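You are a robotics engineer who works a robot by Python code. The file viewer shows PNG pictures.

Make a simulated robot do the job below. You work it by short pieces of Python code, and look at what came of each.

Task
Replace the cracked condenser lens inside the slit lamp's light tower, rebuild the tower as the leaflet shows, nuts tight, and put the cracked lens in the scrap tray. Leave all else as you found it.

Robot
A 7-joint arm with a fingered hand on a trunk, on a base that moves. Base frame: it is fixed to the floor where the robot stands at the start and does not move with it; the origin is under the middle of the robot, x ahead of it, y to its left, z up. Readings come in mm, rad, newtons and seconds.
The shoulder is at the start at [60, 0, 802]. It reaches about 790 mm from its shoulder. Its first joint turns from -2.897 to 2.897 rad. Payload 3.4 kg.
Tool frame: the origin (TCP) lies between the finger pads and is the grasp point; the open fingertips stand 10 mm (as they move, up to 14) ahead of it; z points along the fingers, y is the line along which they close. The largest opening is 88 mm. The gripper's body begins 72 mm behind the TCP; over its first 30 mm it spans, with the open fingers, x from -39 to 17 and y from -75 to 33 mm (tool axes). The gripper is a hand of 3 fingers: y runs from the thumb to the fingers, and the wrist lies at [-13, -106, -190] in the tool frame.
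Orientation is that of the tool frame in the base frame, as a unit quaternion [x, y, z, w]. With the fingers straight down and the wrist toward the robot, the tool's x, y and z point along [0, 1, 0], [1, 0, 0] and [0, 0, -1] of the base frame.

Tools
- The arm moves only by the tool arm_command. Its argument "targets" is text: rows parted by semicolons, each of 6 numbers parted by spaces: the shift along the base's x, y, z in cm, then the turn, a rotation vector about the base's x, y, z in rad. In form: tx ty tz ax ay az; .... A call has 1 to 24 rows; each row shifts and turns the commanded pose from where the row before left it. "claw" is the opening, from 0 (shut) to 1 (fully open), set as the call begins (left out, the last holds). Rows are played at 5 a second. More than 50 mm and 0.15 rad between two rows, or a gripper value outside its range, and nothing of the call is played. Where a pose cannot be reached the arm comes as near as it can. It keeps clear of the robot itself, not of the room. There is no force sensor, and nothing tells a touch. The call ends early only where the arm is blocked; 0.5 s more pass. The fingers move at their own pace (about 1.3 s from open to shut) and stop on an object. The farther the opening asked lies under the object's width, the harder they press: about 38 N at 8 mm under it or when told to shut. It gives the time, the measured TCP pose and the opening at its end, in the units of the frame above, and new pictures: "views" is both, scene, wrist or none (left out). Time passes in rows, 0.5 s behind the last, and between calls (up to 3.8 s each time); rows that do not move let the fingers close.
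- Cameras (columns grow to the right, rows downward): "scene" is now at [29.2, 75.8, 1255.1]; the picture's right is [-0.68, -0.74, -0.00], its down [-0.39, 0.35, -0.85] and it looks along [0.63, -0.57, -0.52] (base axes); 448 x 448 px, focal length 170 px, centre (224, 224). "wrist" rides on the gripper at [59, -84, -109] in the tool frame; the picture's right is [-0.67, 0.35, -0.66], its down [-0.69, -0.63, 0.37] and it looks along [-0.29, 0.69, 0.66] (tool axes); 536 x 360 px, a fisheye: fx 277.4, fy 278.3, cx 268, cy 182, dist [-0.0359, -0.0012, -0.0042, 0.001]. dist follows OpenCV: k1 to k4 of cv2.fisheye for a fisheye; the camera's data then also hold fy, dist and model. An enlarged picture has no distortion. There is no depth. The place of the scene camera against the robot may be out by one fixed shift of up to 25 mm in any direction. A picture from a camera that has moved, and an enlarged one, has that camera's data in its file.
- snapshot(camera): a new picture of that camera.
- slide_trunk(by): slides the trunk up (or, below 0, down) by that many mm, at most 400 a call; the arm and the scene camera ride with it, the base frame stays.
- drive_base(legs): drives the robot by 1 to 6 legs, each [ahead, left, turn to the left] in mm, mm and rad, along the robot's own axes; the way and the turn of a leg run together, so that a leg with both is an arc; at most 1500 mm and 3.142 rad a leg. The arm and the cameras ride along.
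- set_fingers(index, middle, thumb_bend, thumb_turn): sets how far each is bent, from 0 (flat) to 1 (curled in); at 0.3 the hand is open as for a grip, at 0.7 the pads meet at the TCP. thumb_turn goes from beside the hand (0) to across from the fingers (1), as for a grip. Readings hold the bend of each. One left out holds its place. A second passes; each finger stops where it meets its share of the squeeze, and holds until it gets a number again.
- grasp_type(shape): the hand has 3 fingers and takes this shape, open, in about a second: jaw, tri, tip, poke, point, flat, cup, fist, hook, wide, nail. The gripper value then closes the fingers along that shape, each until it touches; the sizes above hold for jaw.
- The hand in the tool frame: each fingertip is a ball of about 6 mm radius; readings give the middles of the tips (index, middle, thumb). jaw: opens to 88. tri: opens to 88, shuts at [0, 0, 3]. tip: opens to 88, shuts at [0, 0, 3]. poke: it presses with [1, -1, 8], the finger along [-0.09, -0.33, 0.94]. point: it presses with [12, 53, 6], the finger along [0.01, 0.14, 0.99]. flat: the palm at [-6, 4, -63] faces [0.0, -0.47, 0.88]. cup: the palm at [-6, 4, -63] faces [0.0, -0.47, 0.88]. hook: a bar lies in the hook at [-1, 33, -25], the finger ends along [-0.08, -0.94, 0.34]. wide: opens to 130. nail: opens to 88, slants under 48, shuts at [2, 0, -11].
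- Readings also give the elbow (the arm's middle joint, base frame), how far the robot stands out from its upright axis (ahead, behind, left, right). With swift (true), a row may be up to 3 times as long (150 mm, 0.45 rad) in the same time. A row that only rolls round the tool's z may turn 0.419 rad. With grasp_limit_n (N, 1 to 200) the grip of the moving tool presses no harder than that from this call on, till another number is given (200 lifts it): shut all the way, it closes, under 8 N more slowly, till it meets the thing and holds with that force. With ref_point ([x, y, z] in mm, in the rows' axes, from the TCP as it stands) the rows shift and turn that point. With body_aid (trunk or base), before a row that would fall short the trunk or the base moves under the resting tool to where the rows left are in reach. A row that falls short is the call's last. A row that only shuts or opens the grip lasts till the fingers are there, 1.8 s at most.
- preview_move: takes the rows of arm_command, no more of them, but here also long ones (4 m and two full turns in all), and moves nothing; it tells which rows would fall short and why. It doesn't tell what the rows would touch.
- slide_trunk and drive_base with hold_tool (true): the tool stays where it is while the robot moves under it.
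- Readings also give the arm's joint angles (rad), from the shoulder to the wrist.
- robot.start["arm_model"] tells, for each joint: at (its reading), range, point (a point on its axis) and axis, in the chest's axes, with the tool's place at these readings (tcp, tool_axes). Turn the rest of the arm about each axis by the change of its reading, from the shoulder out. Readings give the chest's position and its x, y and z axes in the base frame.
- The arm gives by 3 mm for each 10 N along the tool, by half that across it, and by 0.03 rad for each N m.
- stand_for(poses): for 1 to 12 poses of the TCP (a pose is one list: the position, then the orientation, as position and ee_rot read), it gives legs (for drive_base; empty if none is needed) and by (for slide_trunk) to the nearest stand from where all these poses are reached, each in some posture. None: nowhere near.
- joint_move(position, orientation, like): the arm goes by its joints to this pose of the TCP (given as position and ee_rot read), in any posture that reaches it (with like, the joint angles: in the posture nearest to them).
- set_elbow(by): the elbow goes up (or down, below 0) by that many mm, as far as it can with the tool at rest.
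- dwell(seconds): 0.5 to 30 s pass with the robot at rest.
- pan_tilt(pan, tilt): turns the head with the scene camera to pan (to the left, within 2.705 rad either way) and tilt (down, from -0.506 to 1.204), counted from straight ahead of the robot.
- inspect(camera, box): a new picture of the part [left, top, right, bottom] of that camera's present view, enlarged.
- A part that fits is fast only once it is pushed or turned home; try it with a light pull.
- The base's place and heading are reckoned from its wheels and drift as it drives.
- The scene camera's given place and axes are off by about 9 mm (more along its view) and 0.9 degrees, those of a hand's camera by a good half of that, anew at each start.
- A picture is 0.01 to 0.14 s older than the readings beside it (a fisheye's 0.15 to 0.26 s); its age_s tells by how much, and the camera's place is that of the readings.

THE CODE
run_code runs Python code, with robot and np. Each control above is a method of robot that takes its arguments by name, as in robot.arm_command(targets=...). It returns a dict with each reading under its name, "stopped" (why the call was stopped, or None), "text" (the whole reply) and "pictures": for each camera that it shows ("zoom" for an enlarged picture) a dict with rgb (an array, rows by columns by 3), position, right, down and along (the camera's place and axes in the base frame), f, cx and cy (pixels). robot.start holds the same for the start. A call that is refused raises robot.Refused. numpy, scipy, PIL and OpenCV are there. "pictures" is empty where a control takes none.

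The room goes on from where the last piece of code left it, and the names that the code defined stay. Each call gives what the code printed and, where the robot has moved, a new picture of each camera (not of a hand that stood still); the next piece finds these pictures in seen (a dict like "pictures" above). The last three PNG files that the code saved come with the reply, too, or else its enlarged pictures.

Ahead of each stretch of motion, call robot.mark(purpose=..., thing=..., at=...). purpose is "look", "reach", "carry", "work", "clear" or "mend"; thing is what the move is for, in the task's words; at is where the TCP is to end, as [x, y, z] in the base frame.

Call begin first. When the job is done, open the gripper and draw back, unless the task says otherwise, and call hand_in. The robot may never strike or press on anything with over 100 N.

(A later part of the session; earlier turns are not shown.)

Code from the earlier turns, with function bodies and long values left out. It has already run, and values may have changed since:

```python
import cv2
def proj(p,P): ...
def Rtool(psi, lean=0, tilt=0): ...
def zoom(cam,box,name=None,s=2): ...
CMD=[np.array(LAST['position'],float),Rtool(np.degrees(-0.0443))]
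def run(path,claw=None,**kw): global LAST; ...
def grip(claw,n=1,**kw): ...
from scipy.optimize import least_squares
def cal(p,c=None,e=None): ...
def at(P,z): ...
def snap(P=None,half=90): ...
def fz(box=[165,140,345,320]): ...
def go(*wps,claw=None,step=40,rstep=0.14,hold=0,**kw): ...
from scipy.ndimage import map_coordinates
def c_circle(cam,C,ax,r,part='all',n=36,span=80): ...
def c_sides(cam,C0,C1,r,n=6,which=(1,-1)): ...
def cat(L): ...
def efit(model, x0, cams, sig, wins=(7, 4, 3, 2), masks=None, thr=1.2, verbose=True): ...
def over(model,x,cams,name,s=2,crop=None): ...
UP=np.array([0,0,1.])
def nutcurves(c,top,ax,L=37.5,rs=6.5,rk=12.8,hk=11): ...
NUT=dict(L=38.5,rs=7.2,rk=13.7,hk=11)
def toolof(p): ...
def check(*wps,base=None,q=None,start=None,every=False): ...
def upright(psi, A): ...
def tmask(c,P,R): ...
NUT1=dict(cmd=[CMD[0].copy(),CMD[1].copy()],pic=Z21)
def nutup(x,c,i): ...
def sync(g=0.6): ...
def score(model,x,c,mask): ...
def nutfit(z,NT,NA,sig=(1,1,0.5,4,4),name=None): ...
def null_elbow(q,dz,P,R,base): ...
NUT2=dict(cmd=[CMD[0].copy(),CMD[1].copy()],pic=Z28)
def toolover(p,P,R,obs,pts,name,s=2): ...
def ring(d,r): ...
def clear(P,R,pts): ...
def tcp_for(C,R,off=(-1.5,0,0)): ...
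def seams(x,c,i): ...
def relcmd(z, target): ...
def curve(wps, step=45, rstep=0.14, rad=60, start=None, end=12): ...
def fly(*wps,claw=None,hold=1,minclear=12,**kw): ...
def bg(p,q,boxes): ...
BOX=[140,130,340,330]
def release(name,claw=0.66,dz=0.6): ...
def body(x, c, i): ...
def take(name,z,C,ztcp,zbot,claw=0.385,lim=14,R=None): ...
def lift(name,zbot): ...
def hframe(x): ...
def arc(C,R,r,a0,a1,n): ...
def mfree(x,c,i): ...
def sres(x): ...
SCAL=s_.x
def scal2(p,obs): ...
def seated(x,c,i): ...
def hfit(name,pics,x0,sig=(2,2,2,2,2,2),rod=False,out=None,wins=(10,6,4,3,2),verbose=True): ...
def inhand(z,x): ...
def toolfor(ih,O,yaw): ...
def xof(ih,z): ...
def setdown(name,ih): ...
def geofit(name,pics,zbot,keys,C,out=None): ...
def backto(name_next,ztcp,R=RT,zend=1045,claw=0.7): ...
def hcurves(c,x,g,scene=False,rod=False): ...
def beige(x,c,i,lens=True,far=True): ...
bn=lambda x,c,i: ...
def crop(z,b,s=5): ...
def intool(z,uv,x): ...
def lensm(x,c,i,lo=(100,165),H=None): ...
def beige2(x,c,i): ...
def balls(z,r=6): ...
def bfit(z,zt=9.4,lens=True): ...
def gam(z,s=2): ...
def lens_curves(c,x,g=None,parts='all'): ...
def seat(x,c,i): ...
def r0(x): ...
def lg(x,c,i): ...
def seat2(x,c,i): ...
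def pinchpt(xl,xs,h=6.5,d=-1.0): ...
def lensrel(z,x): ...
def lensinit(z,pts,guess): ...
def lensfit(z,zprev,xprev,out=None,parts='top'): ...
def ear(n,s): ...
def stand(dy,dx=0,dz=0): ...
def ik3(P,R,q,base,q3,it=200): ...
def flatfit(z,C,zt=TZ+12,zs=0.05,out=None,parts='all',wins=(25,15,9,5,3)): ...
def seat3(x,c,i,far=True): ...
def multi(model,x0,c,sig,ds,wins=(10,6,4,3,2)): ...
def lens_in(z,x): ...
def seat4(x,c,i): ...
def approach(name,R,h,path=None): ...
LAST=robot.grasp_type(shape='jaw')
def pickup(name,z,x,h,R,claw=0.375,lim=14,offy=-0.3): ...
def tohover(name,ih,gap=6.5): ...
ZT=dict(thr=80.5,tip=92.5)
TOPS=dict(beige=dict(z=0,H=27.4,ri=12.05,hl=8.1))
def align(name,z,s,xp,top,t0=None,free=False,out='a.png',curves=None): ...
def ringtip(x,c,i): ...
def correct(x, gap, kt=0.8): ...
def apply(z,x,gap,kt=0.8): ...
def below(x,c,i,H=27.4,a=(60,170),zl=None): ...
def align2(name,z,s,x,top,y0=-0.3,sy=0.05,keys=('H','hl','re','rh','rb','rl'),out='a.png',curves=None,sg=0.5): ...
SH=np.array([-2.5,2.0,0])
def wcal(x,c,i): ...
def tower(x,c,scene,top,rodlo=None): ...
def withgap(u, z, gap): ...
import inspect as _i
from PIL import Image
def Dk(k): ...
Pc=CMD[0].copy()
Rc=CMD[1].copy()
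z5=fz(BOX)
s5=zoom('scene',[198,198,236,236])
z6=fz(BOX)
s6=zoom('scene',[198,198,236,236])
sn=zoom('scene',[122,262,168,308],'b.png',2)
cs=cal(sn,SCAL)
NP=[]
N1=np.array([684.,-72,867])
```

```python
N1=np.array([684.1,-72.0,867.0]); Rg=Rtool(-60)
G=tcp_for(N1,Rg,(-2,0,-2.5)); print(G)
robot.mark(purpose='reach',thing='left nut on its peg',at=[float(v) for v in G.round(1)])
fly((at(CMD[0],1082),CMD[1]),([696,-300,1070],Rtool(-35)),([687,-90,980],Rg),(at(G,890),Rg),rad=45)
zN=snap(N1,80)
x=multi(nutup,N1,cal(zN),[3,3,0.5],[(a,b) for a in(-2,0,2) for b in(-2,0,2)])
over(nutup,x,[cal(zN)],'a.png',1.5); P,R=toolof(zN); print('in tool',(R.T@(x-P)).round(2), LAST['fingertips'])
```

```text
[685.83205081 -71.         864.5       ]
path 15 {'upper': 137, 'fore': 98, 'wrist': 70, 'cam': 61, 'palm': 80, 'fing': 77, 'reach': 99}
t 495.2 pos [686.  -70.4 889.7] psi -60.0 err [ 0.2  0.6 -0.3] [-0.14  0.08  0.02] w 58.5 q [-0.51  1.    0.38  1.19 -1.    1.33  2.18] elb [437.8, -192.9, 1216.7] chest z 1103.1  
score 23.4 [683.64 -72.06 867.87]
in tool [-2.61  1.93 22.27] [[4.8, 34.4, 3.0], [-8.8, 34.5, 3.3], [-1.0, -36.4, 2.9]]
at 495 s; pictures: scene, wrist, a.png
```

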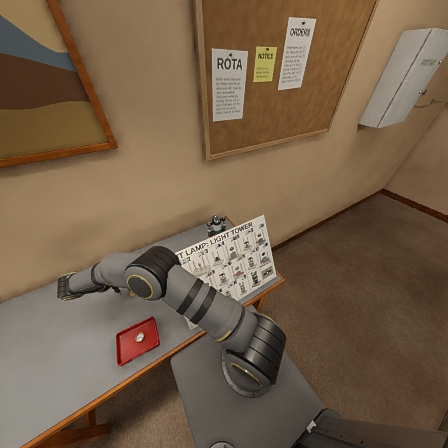

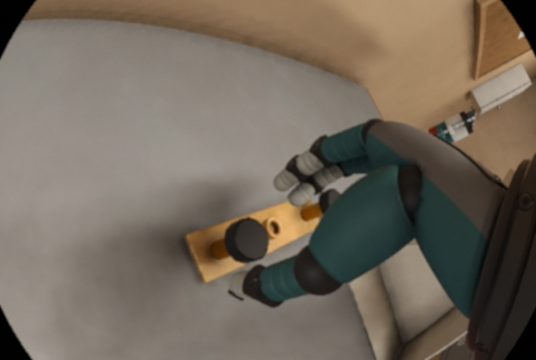

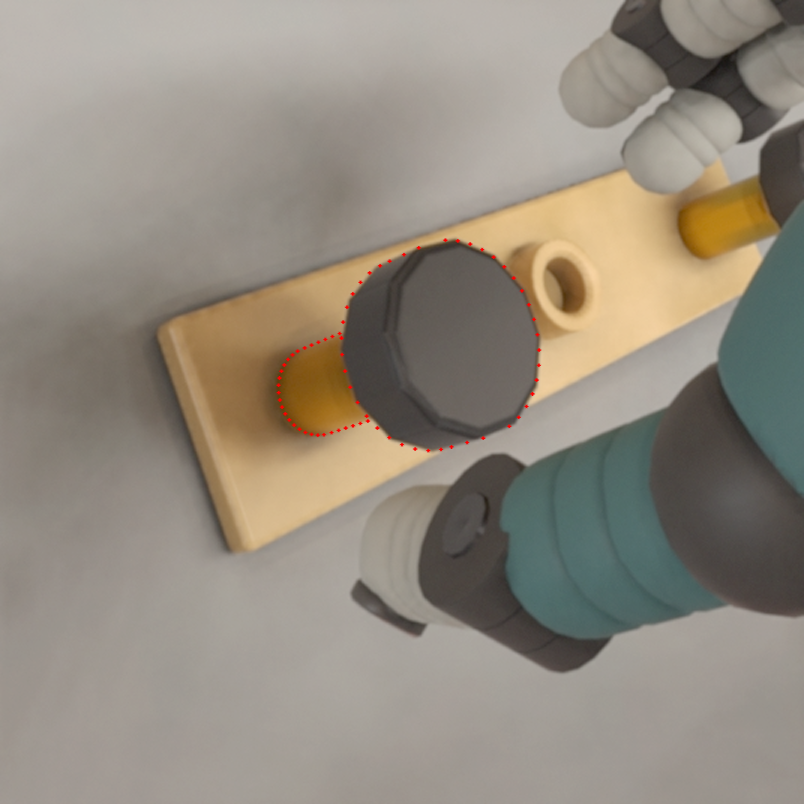

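```python
def c_poly(c,ctr,r,ph,side):
    # far or near half of a 12-gon, vertex radius r, a vertex at azimuth ph (deg)
    v=c['position']-ctr;az=np.degrees(np.arctan2(v[1],v[0]));Ps=[];Ts=[]
    for k in range(12):
        a0,a1=np.radians(ph+30*k),np.radians(ph+30*k+30);A=r*np.array([np.cos(a0),np.sin(a0),0]);B=r*np.array([np.cos(a1),np.sin(a1),0])
        for t in (.08,.25,.5,.75,.92): Ps.append(ctr+A+(B-A)*t);Ts.append((B-A)/np.linalg.norm(B-A))
    return np.array(Ps),np.array(Ts)
def knobphase(z,top):
    c=cal(z);v=c['position']-top;az=np.arctan2(v[1],v[0]);im=cv2.GaussianBlur((255*(z['rgb']/255.)**0.6).astype(np.float32).mean(2),(0,0),0.8);A=[];Rr=[]
    for ctr,a0 in((top-[0,0,.8],az+np.pi),(top-[0,0,10.5],az)):
        a=a0+np.radians(np.arange(-72,72.1,1.5));rs=np.arange(12,15.5,.03);rr=[]
        for b in a:
            uv=proj(c,ctr+rs[:,None]*[np.cos(b),np.sin(b),0]);g=np.gradient(map_coordinates(im,[uv[:,1]-.5,uv[:,0]-.5],order=3));rr.append(rs[g.argmax()])
        rr=np.array(rr);rr-=np.polyval(np.polyfit(a-a0,rr,4),a-a0);rr=np.clip(rr,-.4,.4);s=(rr*np.exp(12j*a)).mean();print('vertex azimuth',round(np.degrees(np.angle(s))/12%30,1),'amp',round(abs(s)*2,2));A.append(s)
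    return np.degrees(np.angle(sum(A)))/12%30
ph=knobphase(zN,x);print(ph,'flats at',(ph+15)%30)
```

```text
vertex azimuth 4.1 amp 0.16
vertex azimuth 7.5 amp 0.18
5.887053809789265 flats at 20.887053809789265
at 495 s; pictures: none, as the robot has not moved
```

```python
Rg=Rtool(-69); top=x.copy(); top[2]=867.5
G=tcp_for(top,Rg,(-1.7,0,-2.5)); Gc=relcmd(zN,G); print(G,Gc)
go((at(Gc,878),Rtool(-67)),(Gc,Rg),claw=0.48,hold=1)
zN2=snap(top,80); P,R=toolof(zN2)
nt,na=nutfit(zN2,R.T@(top-P),R.T@UP,name='a.png')
```

```text
[685.22460758 -71.44705573 865.        ] [686.02344455 -73.44727323 864.87851918]
t 496.4 pos [685.6 -72.9 865.1] psi -68.8 err [-0.4  0.5  0.2] [-0.27  0.18  0.2 ] w 42.1 q [-0.54  1.11  0.36  1.07 -0.94  1.4   2.27] elb [444.6, -185.4, 1189.6] chest z 1103.1  
score 17.6 top [-0.6  -0.54 -2.76] axis [-0.022  0.01  -1.   ] bottom [ 0.23 -0.91 35.73]
at 496 s; pictures: scene, wrist, a.png
```

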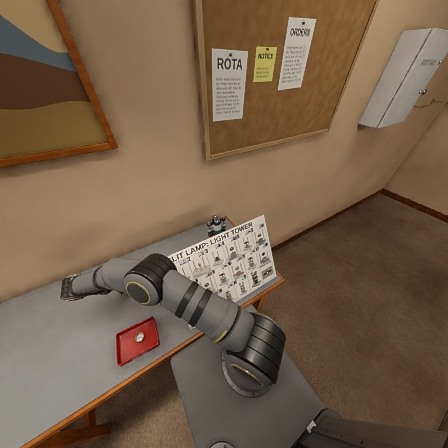

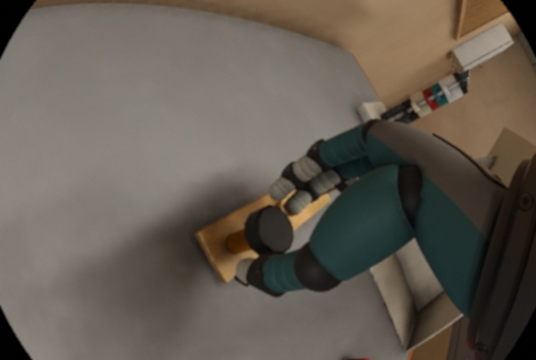

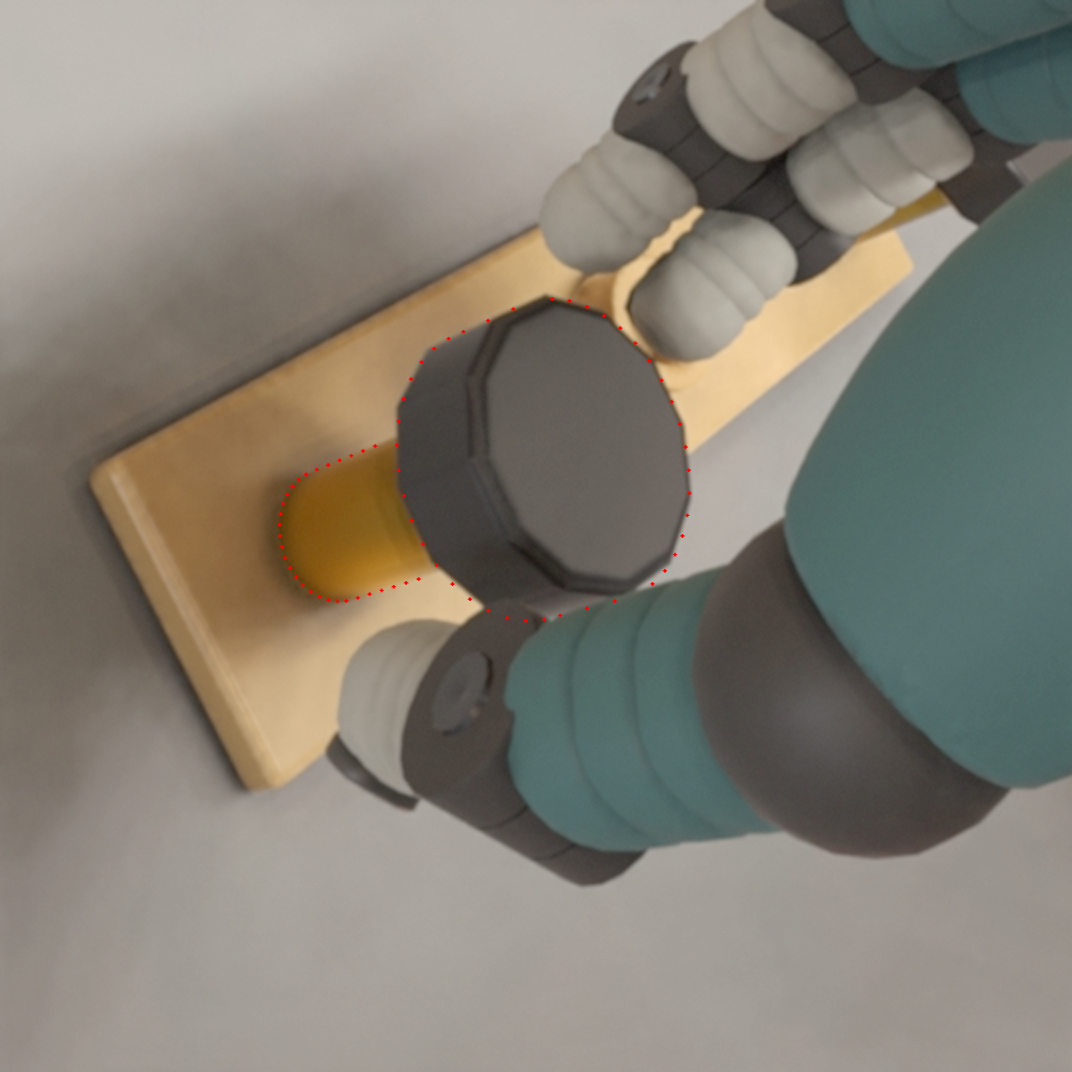

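```python
grip(0.2,n=3,grasp_limit_n=14)
print(LAST['fingertips'])
robot.mark(purpose='carry',thing='left nut to the left rod',at=[690,-456,1056])
P0=CMD[0].copy()
go((P0+[0,0,6],CMD[1],5),(P0+[0,0,36],CMD[1],10),hold=1)
zN3=snap(CMD[0]-[0,0,10],80)
NT,NA=nutfit(zN3,np.array([-1.5,0,-3]),np.array([0,0,-1.]),name='a.png');print(LAST['fingertips'])
```

```text
t 497.9 pos [685.6 -73.  865.1] psi -68.7 err [-0.4  0.4  0.2] [-0.27  0.18  0.32] w 21.9 q [-0.54  1.11  0.36  1.07 -0.94  1.4   2.27] elb [444.6, -185.4, 1189.6] chest z 1103.1  
[[4.2, 15.5, 3.2], [-8.8, 16.0, 3.2], [0.0, -17.0, 2.1]]
t 499.8 pos [686.7 -74.  901. ] psi -68.7 err [ 0.7 -0.6  0.1] [-0.27  0.18  0.32] w 21.1 q [-0.53  1.03  0.36  1.09 -0.92  1.44  2.23] elb [435.4, -194.5, 1211.0] chest z 1103.1  
score 17.5 top [-0.81 -0.83 -3.03] axis [-0.041  0.009 -0.999] bottom [ 0.79 -1.17 35.43]
[[6.3, 15.0, 3.3], [-8.8, 16.0, 3.2], [0.0, -17.0, 2.1]]
at 500 s; pictures: scene, wrist, a.png
```

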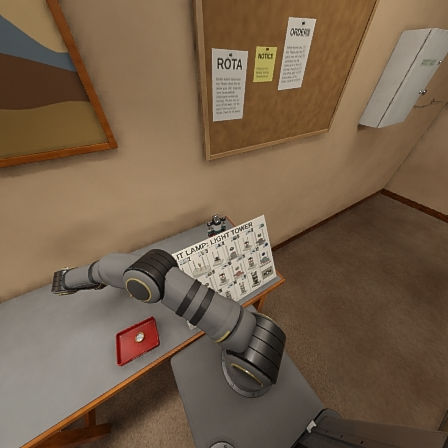

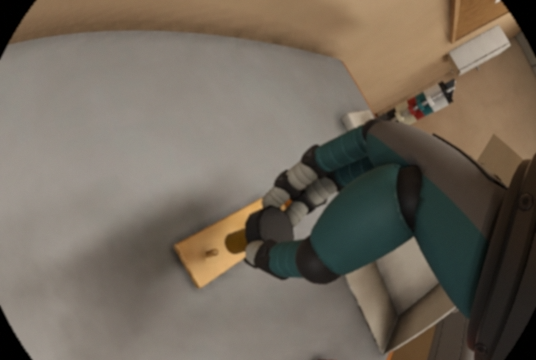

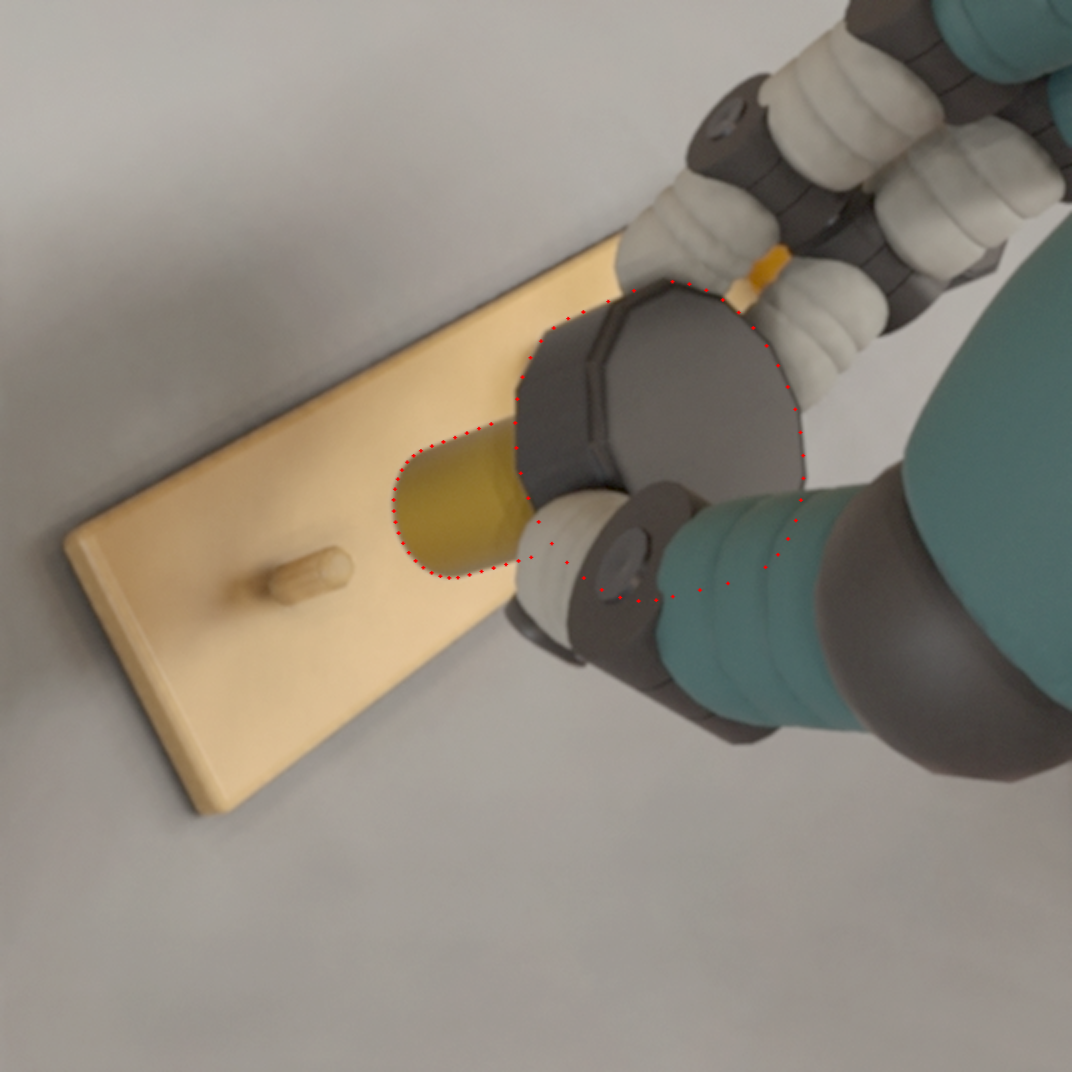

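```python
ROD1=np.array([689.5,-455.7,1028.4]); ROD2=np.array([683.6,-532.1,1028.4])
NB=NT-NUT['L']*NA
Ra=upright(70,NA); H1=tcp_for(ROD1+[0,0,7],Ra,NB); print(H1)
WP=[([688,-110,1010],Rtool(-45)),([692,-300,1100],Rtool(20)),(at(H1,1100),Ra),(H1,Ra)]
q=check(*WP,every=True)
q2=check((at(H1,1054),Rtool(70)),(at(H1,1054),Rtool(-25)),(at(H1,1054),Rtool(-125)),q=q,start=(H1,Ra),every=True)
```

```text
': 79, '-err': 0, 'q6': 73, 'q4': 176}
[ 691. -339. 1100.] [ 0.83  0.23  0.71  1.7   0.4   0.81 -0.99] [ 304. -361. 1351.] {'upper': 244, 'fore': 166, 'wrist': 122, 'cam': 110, 'palm': 133, 'fing': 82, '-err': 0, 'q6': 81, 'q4': 170}
[ 691. -358. 1100.] [ 0.87  0.29  0.71  1.64  0.41  0.9  -1.14] [ 311. -376. 1345.] {'upper': 244, 'fore': 168, 'wrist': 125, 'cam': 110, 'palm': 135, 'fing': 86, '-err': 0, 'q6': 90, 'q4': 164}
[ 691. -377. 1100.] [ 0.89  0.37  0.71  1.56  0.39  0.99 -1.26] [ 320. -392. 1337.] {'upper': 244, 'fore': 168, 'wrist': 128, 'cam': 110, 'palm': 138, 'fing': 90, '-err': 0, 'q6': 99, 'q4': 156}
[ 690. -397. 1100.] [ 0.91  0.44  0.71  1.46  0.36  1.1  -1.36] [ 329. -408. 1327.] {'upper': 244, 'fore': 168, 'wrist': 131, 'cam': 110, 'palm': 142, 'fing': 94, '-err': 0, 'q6': 110, 'q4': 146}
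[ 690. -416. 1100.] [ 0.91  0.53  0.71  1.35  0.32  1.21 -1.45] [ 339. -423. 1315.] {'upper': 244, 'fore': 167, 'wrist': 135, 'cam': 111, 'palm': 145, 'fing': 99, '-err': 0, 'q6': 121, 'q4': 135}
[ 690. -435. 1100.] [ 0.9   0.62  0.7   1.23  0.27  1.32 -1.54] [ 351. -436. 1301.] {'upper': 238, 'fore': 164, 'wrist': 139, 'cam': 112, 'palm': 146, 'fing': 105, '-err': 0, 'q6': 132, 'q4': 123}
[ 689. -455. 1100.] [ 0.88  0.71  0.7   1.08  0.22  1.45 -1.62] [ 364. -448. 1284.] {'upper': 222, 'fore': 158, 'wrist': 143, 'cam': 114, 'palm': 146, 'fing': 110, '-err': 0, 'q6': 145, 'q4': 108}
[ 689. -455. 1085.] [ 0.89  0.71  0.7   1.12  0.22  1.41 -1.64] [ 364. -450. 1283.] {'upper': 222, 'fore': 149, 'wrist': 133, 'cam': 100, 'palm': 139, 'fing': 109, '-err': 0, 'q6': 141, 'q4': 112}
[ 689. -455. 1071.] [ 0.89  0.72  0.69  1.16  0.22  1.37 -1.66] [ 363. -452. 1281.] {'upper': 221, 'fore': 138, 'wrist': 124, 'cam': 87, 'palm': 131, 'fing': 108, '-err': 0, 'q6': 137, 'q4': 116}
{'upper': 153, 'fore': 109, 'wrist': 71, 'cam': 87, 'palm': 85, 'fing': 65, '-err': 0, 'q6': 53, 'q4': 108} end q [ 0.89  0.72  0.69  1.16  0.22  1.37 -1.66] elbow [ 363. -452. 1281.]
[ 689. -455. 1054.] [ 0.87  0.77  0.68  1.14  0.2   1.38 -1.64] [ 371. -455. 1273.] {'upper': 210, 'fore': 125, 'wrist': 119, 'cam': 77, 'palm': 127, 'fing': 109, '-err': 0, 'q6': 138, 'q4': 114}
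[ 689. -455. 1054.] [ 0.9   0.71  0.67  1.23  0.24  1.29 -1.57] [ 361. -451. 1284.] {'upper': 224, 'fore': 128, 'wrist': 114, 'cam': 73, 'palm': 123, 'fing': 104, '-err': 0, 'q6': 129, 'q4': 123}
[ 689. -455. 1054.] [ 0.92  0.65  0.66  1.32  0.28  1.19 -1.51] [ 351. -446. 1294.] {'upper': 235, 'fore': 128, 'wrist': 109, 'cam': 71, 'palm': 118, 'fing': 99, '-err': 0, 'q6': 119, 'q4': 132}
[ 689. -455. 1054.] [ 0.94  0.59  0.66  1.4   0.31  1.1  -1.44] [ 342. -439. 1304.] {'upper': 244, 'fore': 128, 'wrist': 105, 'cam': 69, 'palm': 113, 'fing': 95, '-err': 0, 'q6': 110, 'q4': 140}
[ 689. -455. 1054.] [ 0.96  0.54  0.64  1.47  0.34  1.01 -1.36] [ 334. -431. 1313.] {'upper': 244, 'fore': 127, 'wrist': 100, 'cam': 68, 'palm': 108, 'fing': 91, '-err': 0, 'q6': 101, 'q4': 147}
[ 689. -455. 1054.] [ 0.96  0.48  0.63  1.54  0.37  0.92 -1.28] [ 327. -422. 1321.] {'upper': 244, 'fore': 126, 'wrist': 96, 'cam': 67, 'palm': 104, 'fing': 87, '-err': 0, 'q6': 92, 'q4': 154}
[ 689. -455. 1054.] [ 0.95  0.43  0.61  1.6   0.39  0.84 -1.2 ] [ 321. -412. 1328.] {'upper': 244, 'fore': 124, 'wrist': 93, 'cam': 67, 'palm': 101, 'fing': 84, '-err': 0, 'q6': 84, 'q4': 160}
[ 689. -455. 1054.] [ 0.94  0.38  0.59  1.66  0.39  0.76 -1.1 ] [ 316. -402. 1335.] {'upper': 244, 'fore': 122, 'wrist': 90, 'cam': 67, 'palm': 98, 'fing': 82, '-err': 0, 'q6': 76, 'q4': 166}
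[ 689. -455. 1054.] [ 0.91  0.33  0.56  1.71  0.39  0.68 -0.98] [ 312. -392. 1340.] {'upper': 244, 'fore': 120, 'wrist': 87, 'cam': 68, 'palm': 95, 'fing': 80, '-err': 0, 'q6': 68, 'q4': 171}
[ 689. -455. 1054.] [ 0.87  0.29  0.53  1.76  0.36  0.61 -0.84] [ 309. -381. 1344.] {'upper': 244, 'fore': 119, 'wrist': 84, 'cam': 69, 'palm': 93, 'fing': 78, '-err': 0, 'q6': 61, 'q4': 176}
[ 689. -455. 1054.] [ 0.81  0.25  0.48  1.79  0.3   0.55 -0.67] [ 306. -372. 1348.] {'upper': 244, 'fore': 118, 'wrist': 83, 'cam': 72, 'palm': 92, 'fing': 77, '-err': 0, 'q6': 55, 'q4': 179}
[ 689. -455. 1054.] [ 0.73  0.22  0.42  1.82  0.2   0.5  -0.46] [ 305. -362. 1350.] {'upper': 244, 'fore': 118, 'wrist': 81, 'cam': 75, 'palm': 91, 'fing': 77, '-err': 0, 'q6': 50, 'q4': 182}
[ 689. -455. 1054.] [ 0.64  0.2   0.34  1.84  0.07  0.47 -0.22] [ 304. -354. 1352.] {'upper': 244, 'fore': 118, 'wrist': 81, 'cam': 79, 'palm': 91, 'fing': 78, '-err': 0, 'q6': 47, 'q4': 184}
[ 689. -455. 1054.] [ 0.53  0.19  0.26  1.86 -0.09  0.46  0.05] [ 305. -347. 1353.] {'upper': 244, 'fore': 118, 'wrist': 80, 'cam': 84, 'palm': 91, 'fing': 79, '-err': 0, 'q6': 46, 'q4': 186}
[ 689. -455. 1054.] [ 0.43  0.18  0.19  1.86 -0.26  0.47  0.33] [ 306. -341. 1353.] {'upper': 244, 'fore': 118, 'wrist': 80, 'cam': 90, 'palm': 92, 'fing': 80, '-err': 0, 'q6': 47, 'q4': 186}
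[ 689. -455. 1054.] [ 0.34  0.18  0.13  1.85 -0.4   0.51  0.58] [ 309. -337. 1353.] {'upper': 244, 'fore': 119, 'wrist': 81, 'cam': 98, 'palm': 93, 'fing': 83, '-err': 0, 'q6': 51, 'q4': 185}
[ 689. -455. 1054.] [ 0.27  0.19  0.08  1.84 -0.52  0.57  0.8 ] [ 312. -334. 1352.] {'upper': 244, 'fore': 120, 'wrist': 82, 'cam': 107, 'palm': 95, 'fing': 85, '-err': 0, 'q6': 57, 'q4': 184}
[ 689. -455. 1054.] [ 0.21  0.21  0.05  1.82 -0.61  0.64  0.99] [ 317. -331. 1351.] {'upper': 244, 'fore': 122, 'wrist': 84, 'cam': 116, 'palm': 98, 'fing': 89, '-err': 0, 'q6': 64, 'q4': 182}
[ 689. -455. 1054.] [ 0.17  0.23  0.03  1.79 -0.66  0.72  1.14] [ 323. -329. 1349.] {'upper': 244, 'fore': 125, 'wrist': 86, 'cam': 127, 'palm': 100, 'fing': 92, '-err': 0, 'q6': 72, 'q4': 179}
[ 689. -455. 1054.] [ 0.13  0.26  0.02  1.75 -0.7   0.8   1.28] [ 331. -327. 1346.] {'upper': 244, 'fore': 127, 'wrist': 89, 'cam': 138, 'palm': 104, 'fing': 96, '-err': 0, 'q6': 80, 'q4': 175}
[ 689. -455. 1054.] [ 0.1   0.29  0.01  1.71 -0.71  0.89  1.39] [ 339. -325. 1343.] {'upper': 244, 'fore': 130, 'wrist': 92, 'cam': 149, 'palm': 108, 'fing': 101, '-err': 0, 'q6': 89, 'q4': 171}
[ 689. -455. 1054.] [ 0.07  0.33 -0.    1.66 -0.72  0.98  1.49] [ 348. -324. 1339.] {'upper': 244, 'fore': 133, 'wrist': 95, 'cam': 160, 'palm': 112, 'fing': 106, '-err': 0, 'q6': 98, 'q4': 166}
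[ 689. -455. 1054.] [ 0.05  0.37 -0.01  1.6  -0.71  1.07  1.58] [ 358. -322. 1334.] {'upper': 244, 'fore': 136, 'wrist': 99, 'cam': 172, 'palm': 116, 'fing': 111, '-err': 0, 'q6': 107, 'q4': 160}
[ 689. -455. 1054.] [ 0.03  0.41 -0.02  1.54 -0.69  1.16  1.67] [ 368. -321. 1328.] {'upper': 242, 'fore': 138, 'wrist': 103, 'cam': 183, 'palm': 117, 'fing': 116, '-err': 0, 'q6': 116, 'q4': 154}
[ 689. -455. 1054.] [ 0.02  0.46 -0.04  1.47 -0.67  1.25  1.74] [ 378. -320. 1321.] {'upper': 234, 'fore': 140, 'wrist': 107, 'cam': 193, 'palm': 114, 'fing': 121, '-err': 0, 'q6': 125, 'q4': 147}
[ 689. -455. 1054.] [ 0.01  0.51 -0.05  1.4  -0.64  1.33  1.81] [ 389. -320. 1314.] {'upper': 225, 'fore': 141, 'wrist': 112, 'cam': 203, 'palm': 112, 'fing': 118, '-err': 0, 'q6': 133, 'q4': 140}
[ 689. -455. 1054.] [-0.    0.56 -0.06  1.32 -0.61  1.42  1.88] [ 399. -319. 1305.] {'upper': 216, 'fore': 140, 'wrist': 116, 'cam': 212, 'palm': 109, 'fing': 112, '-err': 0, 'q6': 142, 'q4': 132}
[ 689. -455. 1054.] [-0.    0.62 -0.07  1.23 -0.58  1.51  1.95] [ 410. -320. 1296.] {'upper': 204, 'fore': 139, 'wrist': 121, 'cam': 220, 'palm': 106, 'fing': 106, '-err': 0, 'q6': 151, 'q4': 123}
[ 689. -455. 1054.] [-0.    0.67 -0.08  1.14 -0.54  1.59  2.02] [ 420. -321. 1286.] {'upper': 192, 'fore': 136, 'wrist': 126, 'cam': 227, 'palm': 104, 'fing': 101, '-err': 0, 'q6': 159, 'q4': 114}
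[ 689. -455. 1054.] [ 0.    0.73 -0.1   1.05 -0.5   1.68  2.08] [ 431. -323. 1274.] {'upper': 178, 'fore': 132, 'wrist': 131, 'cam': 233, 'palm': 102, 'fing': 96, '-err': 0, 'q6': 168, 'q4': 105}
{'upper': 178, 'fore': 118, 'wrist': 80, 'cam': 67, 'palm': 91, 'fing': 77, '-err': 0, 'q6': 46, 'q4': 105} end q [ 0.    0.73 -0.1   1.05 -0.5   1.68  2.08] elbow [ 431. -323. 1274.]
at 500 s; pictures: none, as the robot has not moved
```

```python
fly(*WP,rad=50,rstep=0.145)
zH=fz([190,150,330,290]); sH=zoom('scene',[198,198,236,236])
Image.fromarray(np.hstack([crop(zH,(0,0,536,536),1.5),cv2.resize(crop(sH,(0,60,388,448),2),(804,804))])).save('c.png')
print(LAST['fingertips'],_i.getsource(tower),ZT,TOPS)
```

```text
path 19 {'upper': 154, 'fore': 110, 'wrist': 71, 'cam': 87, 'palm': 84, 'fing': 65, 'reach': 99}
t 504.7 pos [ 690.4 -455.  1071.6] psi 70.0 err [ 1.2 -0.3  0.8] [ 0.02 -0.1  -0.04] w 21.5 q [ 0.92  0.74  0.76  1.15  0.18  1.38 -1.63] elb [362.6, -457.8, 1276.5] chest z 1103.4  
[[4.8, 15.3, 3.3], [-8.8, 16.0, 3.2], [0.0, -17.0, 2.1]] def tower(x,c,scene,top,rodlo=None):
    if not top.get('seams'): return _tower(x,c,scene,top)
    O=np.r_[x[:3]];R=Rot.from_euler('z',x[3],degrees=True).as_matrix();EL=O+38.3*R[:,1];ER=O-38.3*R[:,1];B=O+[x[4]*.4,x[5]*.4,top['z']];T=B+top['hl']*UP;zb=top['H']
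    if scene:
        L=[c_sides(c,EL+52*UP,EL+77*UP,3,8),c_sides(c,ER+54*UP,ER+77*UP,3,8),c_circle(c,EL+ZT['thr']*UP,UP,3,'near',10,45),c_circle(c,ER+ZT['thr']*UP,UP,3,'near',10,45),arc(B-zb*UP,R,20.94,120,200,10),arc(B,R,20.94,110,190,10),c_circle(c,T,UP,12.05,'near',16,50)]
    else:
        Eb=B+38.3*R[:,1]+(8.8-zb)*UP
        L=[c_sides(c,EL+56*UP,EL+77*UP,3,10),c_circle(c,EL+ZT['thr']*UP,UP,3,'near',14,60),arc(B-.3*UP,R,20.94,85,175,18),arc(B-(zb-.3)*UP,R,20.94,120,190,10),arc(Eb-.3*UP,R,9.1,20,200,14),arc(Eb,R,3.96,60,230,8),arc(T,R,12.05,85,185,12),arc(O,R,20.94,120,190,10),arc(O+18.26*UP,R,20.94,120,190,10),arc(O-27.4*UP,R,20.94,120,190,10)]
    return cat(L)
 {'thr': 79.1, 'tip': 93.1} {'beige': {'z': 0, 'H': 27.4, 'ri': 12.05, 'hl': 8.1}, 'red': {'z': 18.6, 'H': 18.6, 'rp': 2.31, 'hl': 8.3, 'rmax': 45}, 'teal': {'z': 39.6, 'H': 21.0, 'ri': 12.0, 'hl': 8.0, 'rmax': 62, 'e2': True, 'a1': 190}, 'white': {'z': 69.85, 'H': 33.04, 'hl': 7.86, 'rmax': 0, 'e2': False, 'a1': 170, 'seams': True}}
at 505 s; pictures: scene, wrist, c.png
```

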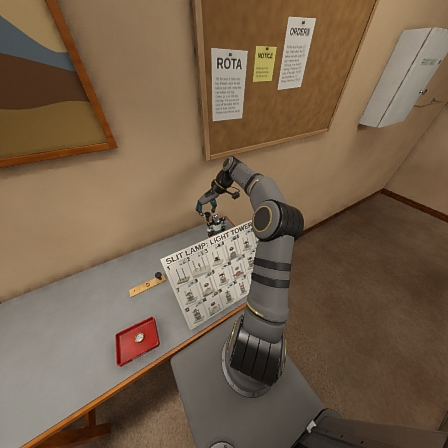

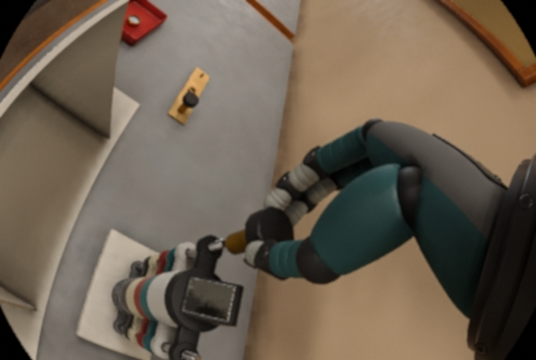

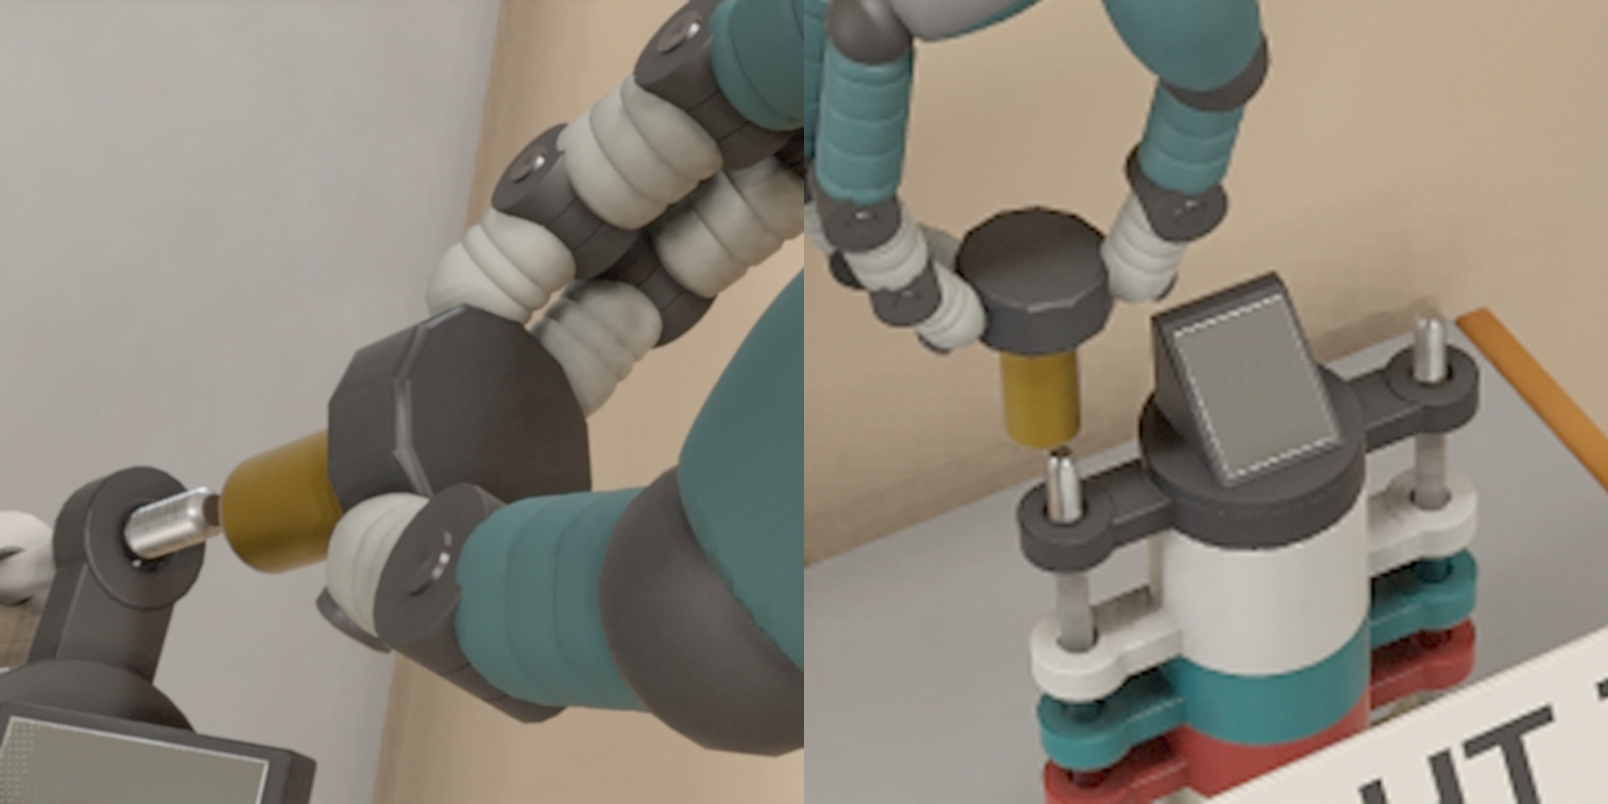

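```python
def rodcurves(c,T,scene,he=14.2,tip=True):
    T=np.array(T,float);E=T-he*UP
    L=[c_circle(c,E-0.3*UP,UP,9.0,'far',16,80),c_circle(c,E-7.6*UP,UP,9.0,'near',12,45)]
    if tip: L+=[c_sides(c,E+2*UP,T-2*UP,2.9,10),c_circle(c,T,UP,1.9,'far',6,50)]
    if scene: L+=[c_sides(c,E-28*UP,E-16*UP,3,6)]
    return L
def nutrod(z,s,rod,NT,NA,out='a.png',tip=True):
    cw=cal(z);cs=cal(s,SCAL);P,R=toolof(z);A=R@NA;mk=[tmask(cw,P,R)]
    T=multi(lambda x,c,i:cat(rodcurves(c,x,False,tip=tip)),rod,cw,[3,3,1],[(a,b) for a in(-3,0,3) for b in(-3,0,3)])
    def m(x,c,i):
        L=cat(rodcurves(c,x[:3],i==1,x[10],tip)+nutcurves(c,x[3:6],[x[6]/100,x[7]/100,1],**NUT))
        return (L[0]+x[8]*cs['right']+x[9]*cs['down'],L[1]) if i==1 else L
    x0=np.r_[T,P+R@NT,100*A[:2]/A[2],0,0,14.2];best=None
    for du in np.arange(-10,10.1,.7):
        for dv in np.arange(-10,10.1,.7):
            x0[8:10]=du,dv;sc=score(lambda x,c,i:m(x,c,1),x0,cs,None)
            if best is None or sc>best[0]: best=(sc,du,dv)
    x0[8:10]=best[1:]
    x=efit(m,x0,[cw,cs],[3,3,3,1.5,1.5,1.5,4,4,3,3,.5],wins=(10,6,4,3,2),masks=[mk,None])
    over(m,x,[cw,cs],out,1.7)
    a=np.array([x[6]/100,x[7]/100,1]);a/=np.linalg.norm(a);B=x[3:6]-NUT['L']*a
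    print('bottom - tip',(B-x[:3]).round(2),'tilt %',x[6:8].round(1),'top in tool',(R.T@(x[3:6]-P)).round(2),'axis',(R.T@a).round(3))
    return x,B,a
xh,Bh,ah=nutrod(zH,sH,ROD1,NT,NA)
```

```text
score 22.2 [ 689.05 -455.34 1027.97]
fit [ 686.1  -457.01 1031.73  690.44 -457.04 1075.42   -1.66   -0.97   -2.24    0.96   12.9 ] sd [0.17 0.11 0.35 0.16 0.14 0.2  0.2  0.23 0.16 0.13 0.26] rms 0.78 n 204
bottom - tip [4.98 0.34 5.2 ] tilt % [-1.7 -1. ] top in tool [-0.65 -1.8  -3.75] axis [-0.031 -0.005 -1.   ]
at 505 s; pictures: a.png
```

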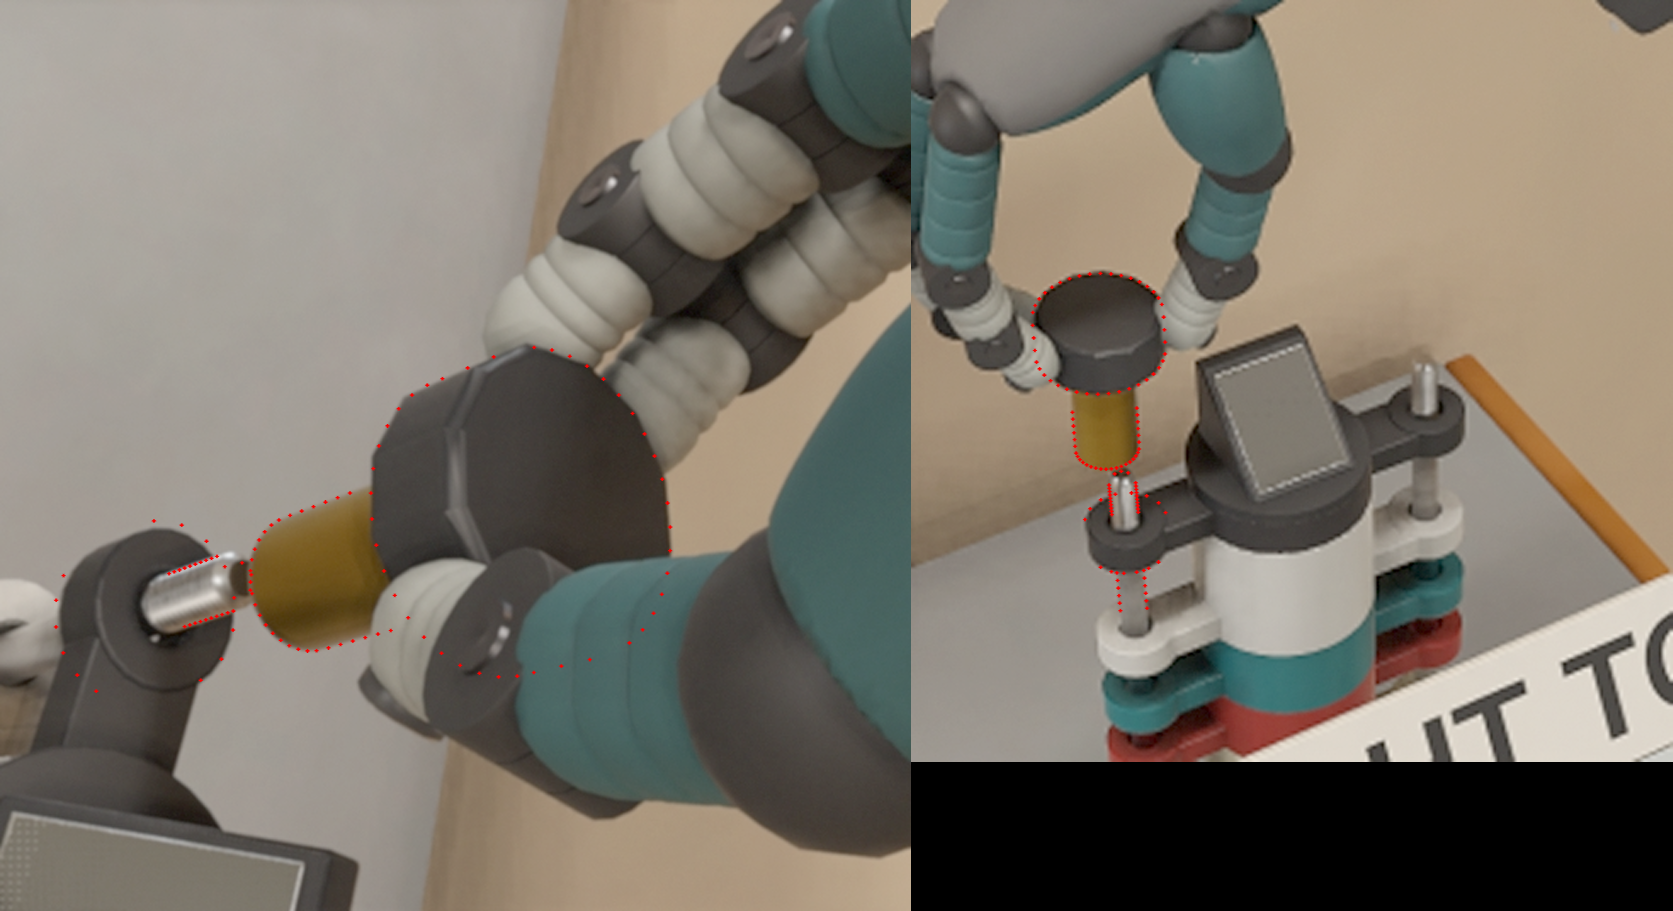

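```python
def grid(z,b,s):
    im=crop(z,b,s).copy()
    for u in range((b[0]+9)//10*10,b[2],10):
        cv2.line(im,((u-b[0])*s,0),((u-b[0])*s,10),(255,0,0),1);cv2.putText(im,str(u),((u-b[0])*s-14,24),0,.45,(255,0,0),1)
    for v in range((b[1]+9)//10*10,b[3],10):
        cv2.line(im,(0,(v-b[1])*s),(10,(v-b[1])*s),(255,0,0),1);cv2.putText(im,str(v),(12,(v-b[1])*s+5),0,.45,(255,0,0),1)
    return im
Image.fromarray(np.hstack([grid(zH,(70,290,170,390),8),grid(sH,(84,240,164,320),10)])).save('b.png')
```

```text
at 505 s; pictures: b.png
```

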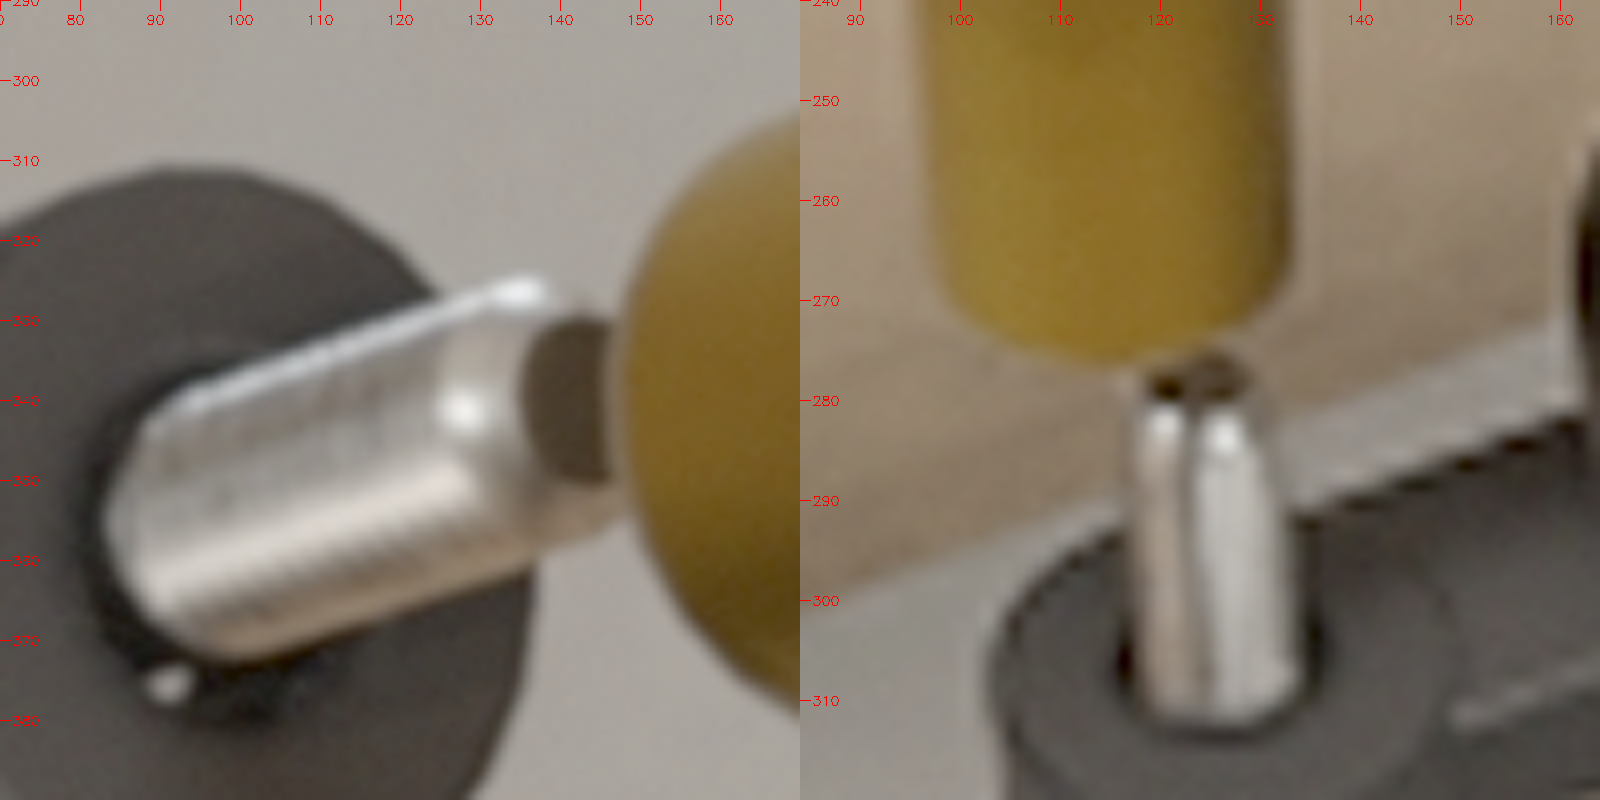

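```python
def nutonly(z,s,NT,NA,out='a.png'):
    cw=cal(z);cs=cal(s,SCAL);P,R=toolof(z);A=R@NA;mk=[tmask(cw,P,R)]
    def m(x,c,i):
        L=cat(nutcurves(c,P+R@x[:3],[x[3]/100,x[4]/100,1],**NUT))
        return (L[0]+x[5]*cs['right']+x[6]*cs['down'],L[1]) if i==1 else L
    x0=np.r_[NT,100*A[:2]/A[2],0,0];best=None
    for du in np.arange(-10,10.1,.7):
        for dv in np.arange(-10,10.1,.7):
            x0[5:7]=du,dv;sc=score(lambda x,c,i:m(x,c,1),x0,cs,None)
            if best is None or sc>best[0]: best=(sc,du,dv)
    x0[5:7]=best[1:]
    x=efit(m,x0,[cw,cs],[1,.3,1,4,4,3,3],wins=(8,6,4,3,2),masks=[mk,None])
    if out: over(m,x,[cw,cs],out,1.7)
    a=np.array([x[3]/100,x[4]/100,1]);a/=np.linalg.norm(a);T=P+R@x[:3]
    return dict(T=T,a=a,B=T-NUT['L']*a,off=x[5]*cs['right']+x[6]*cs['down'],nt=x[:3],na=R.T@a,cw=cw,cs=cs)
def tipfrom(n,uw,us):
    r=least_squares(lambda X:np.r_[(proj(n['cw'],X)[0]-uw)*.18,(proj(n['cs'],X+n['off'])[0]-us)*.36],n['B']);print('tip',r.x.round(2),'res',r.fun.round(2),'bottom-tip',(n['B']-r.x).round(2),'axis',n['a'].round(3));return r.x
nh=nutonly(zH,sH,np.array([-1.3,-0.2,-2.4]),NA)
tp=tipfrom(nh,(143.2,340.1),(123.6,277.7))
print(nh['nt'],nh['na'],toolof(zH)[0])
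```

```text
fit [-1.03 -1.02 -2.87 -1.47 -0.34 -1.61  0.47] sd [0.1  0.18 0.21 0.2  0.22 0.16 0.13] rms 0.69 n 124
tip [ 686.8  -456.67 1032.03] res [ 0.15 -0.02  0.11  0.12] bottom-tip [4.86 0.35 4.04] axis [-0.015 -0.003  1.   ]
[-1.02660664 -1.02085874 -2.8734388 ] [-0.03061288  0.00117099 -0.99953063] [ 690.60547834 -455.15372008 1071.65865597]
at 505 s; pictures: a.png
```

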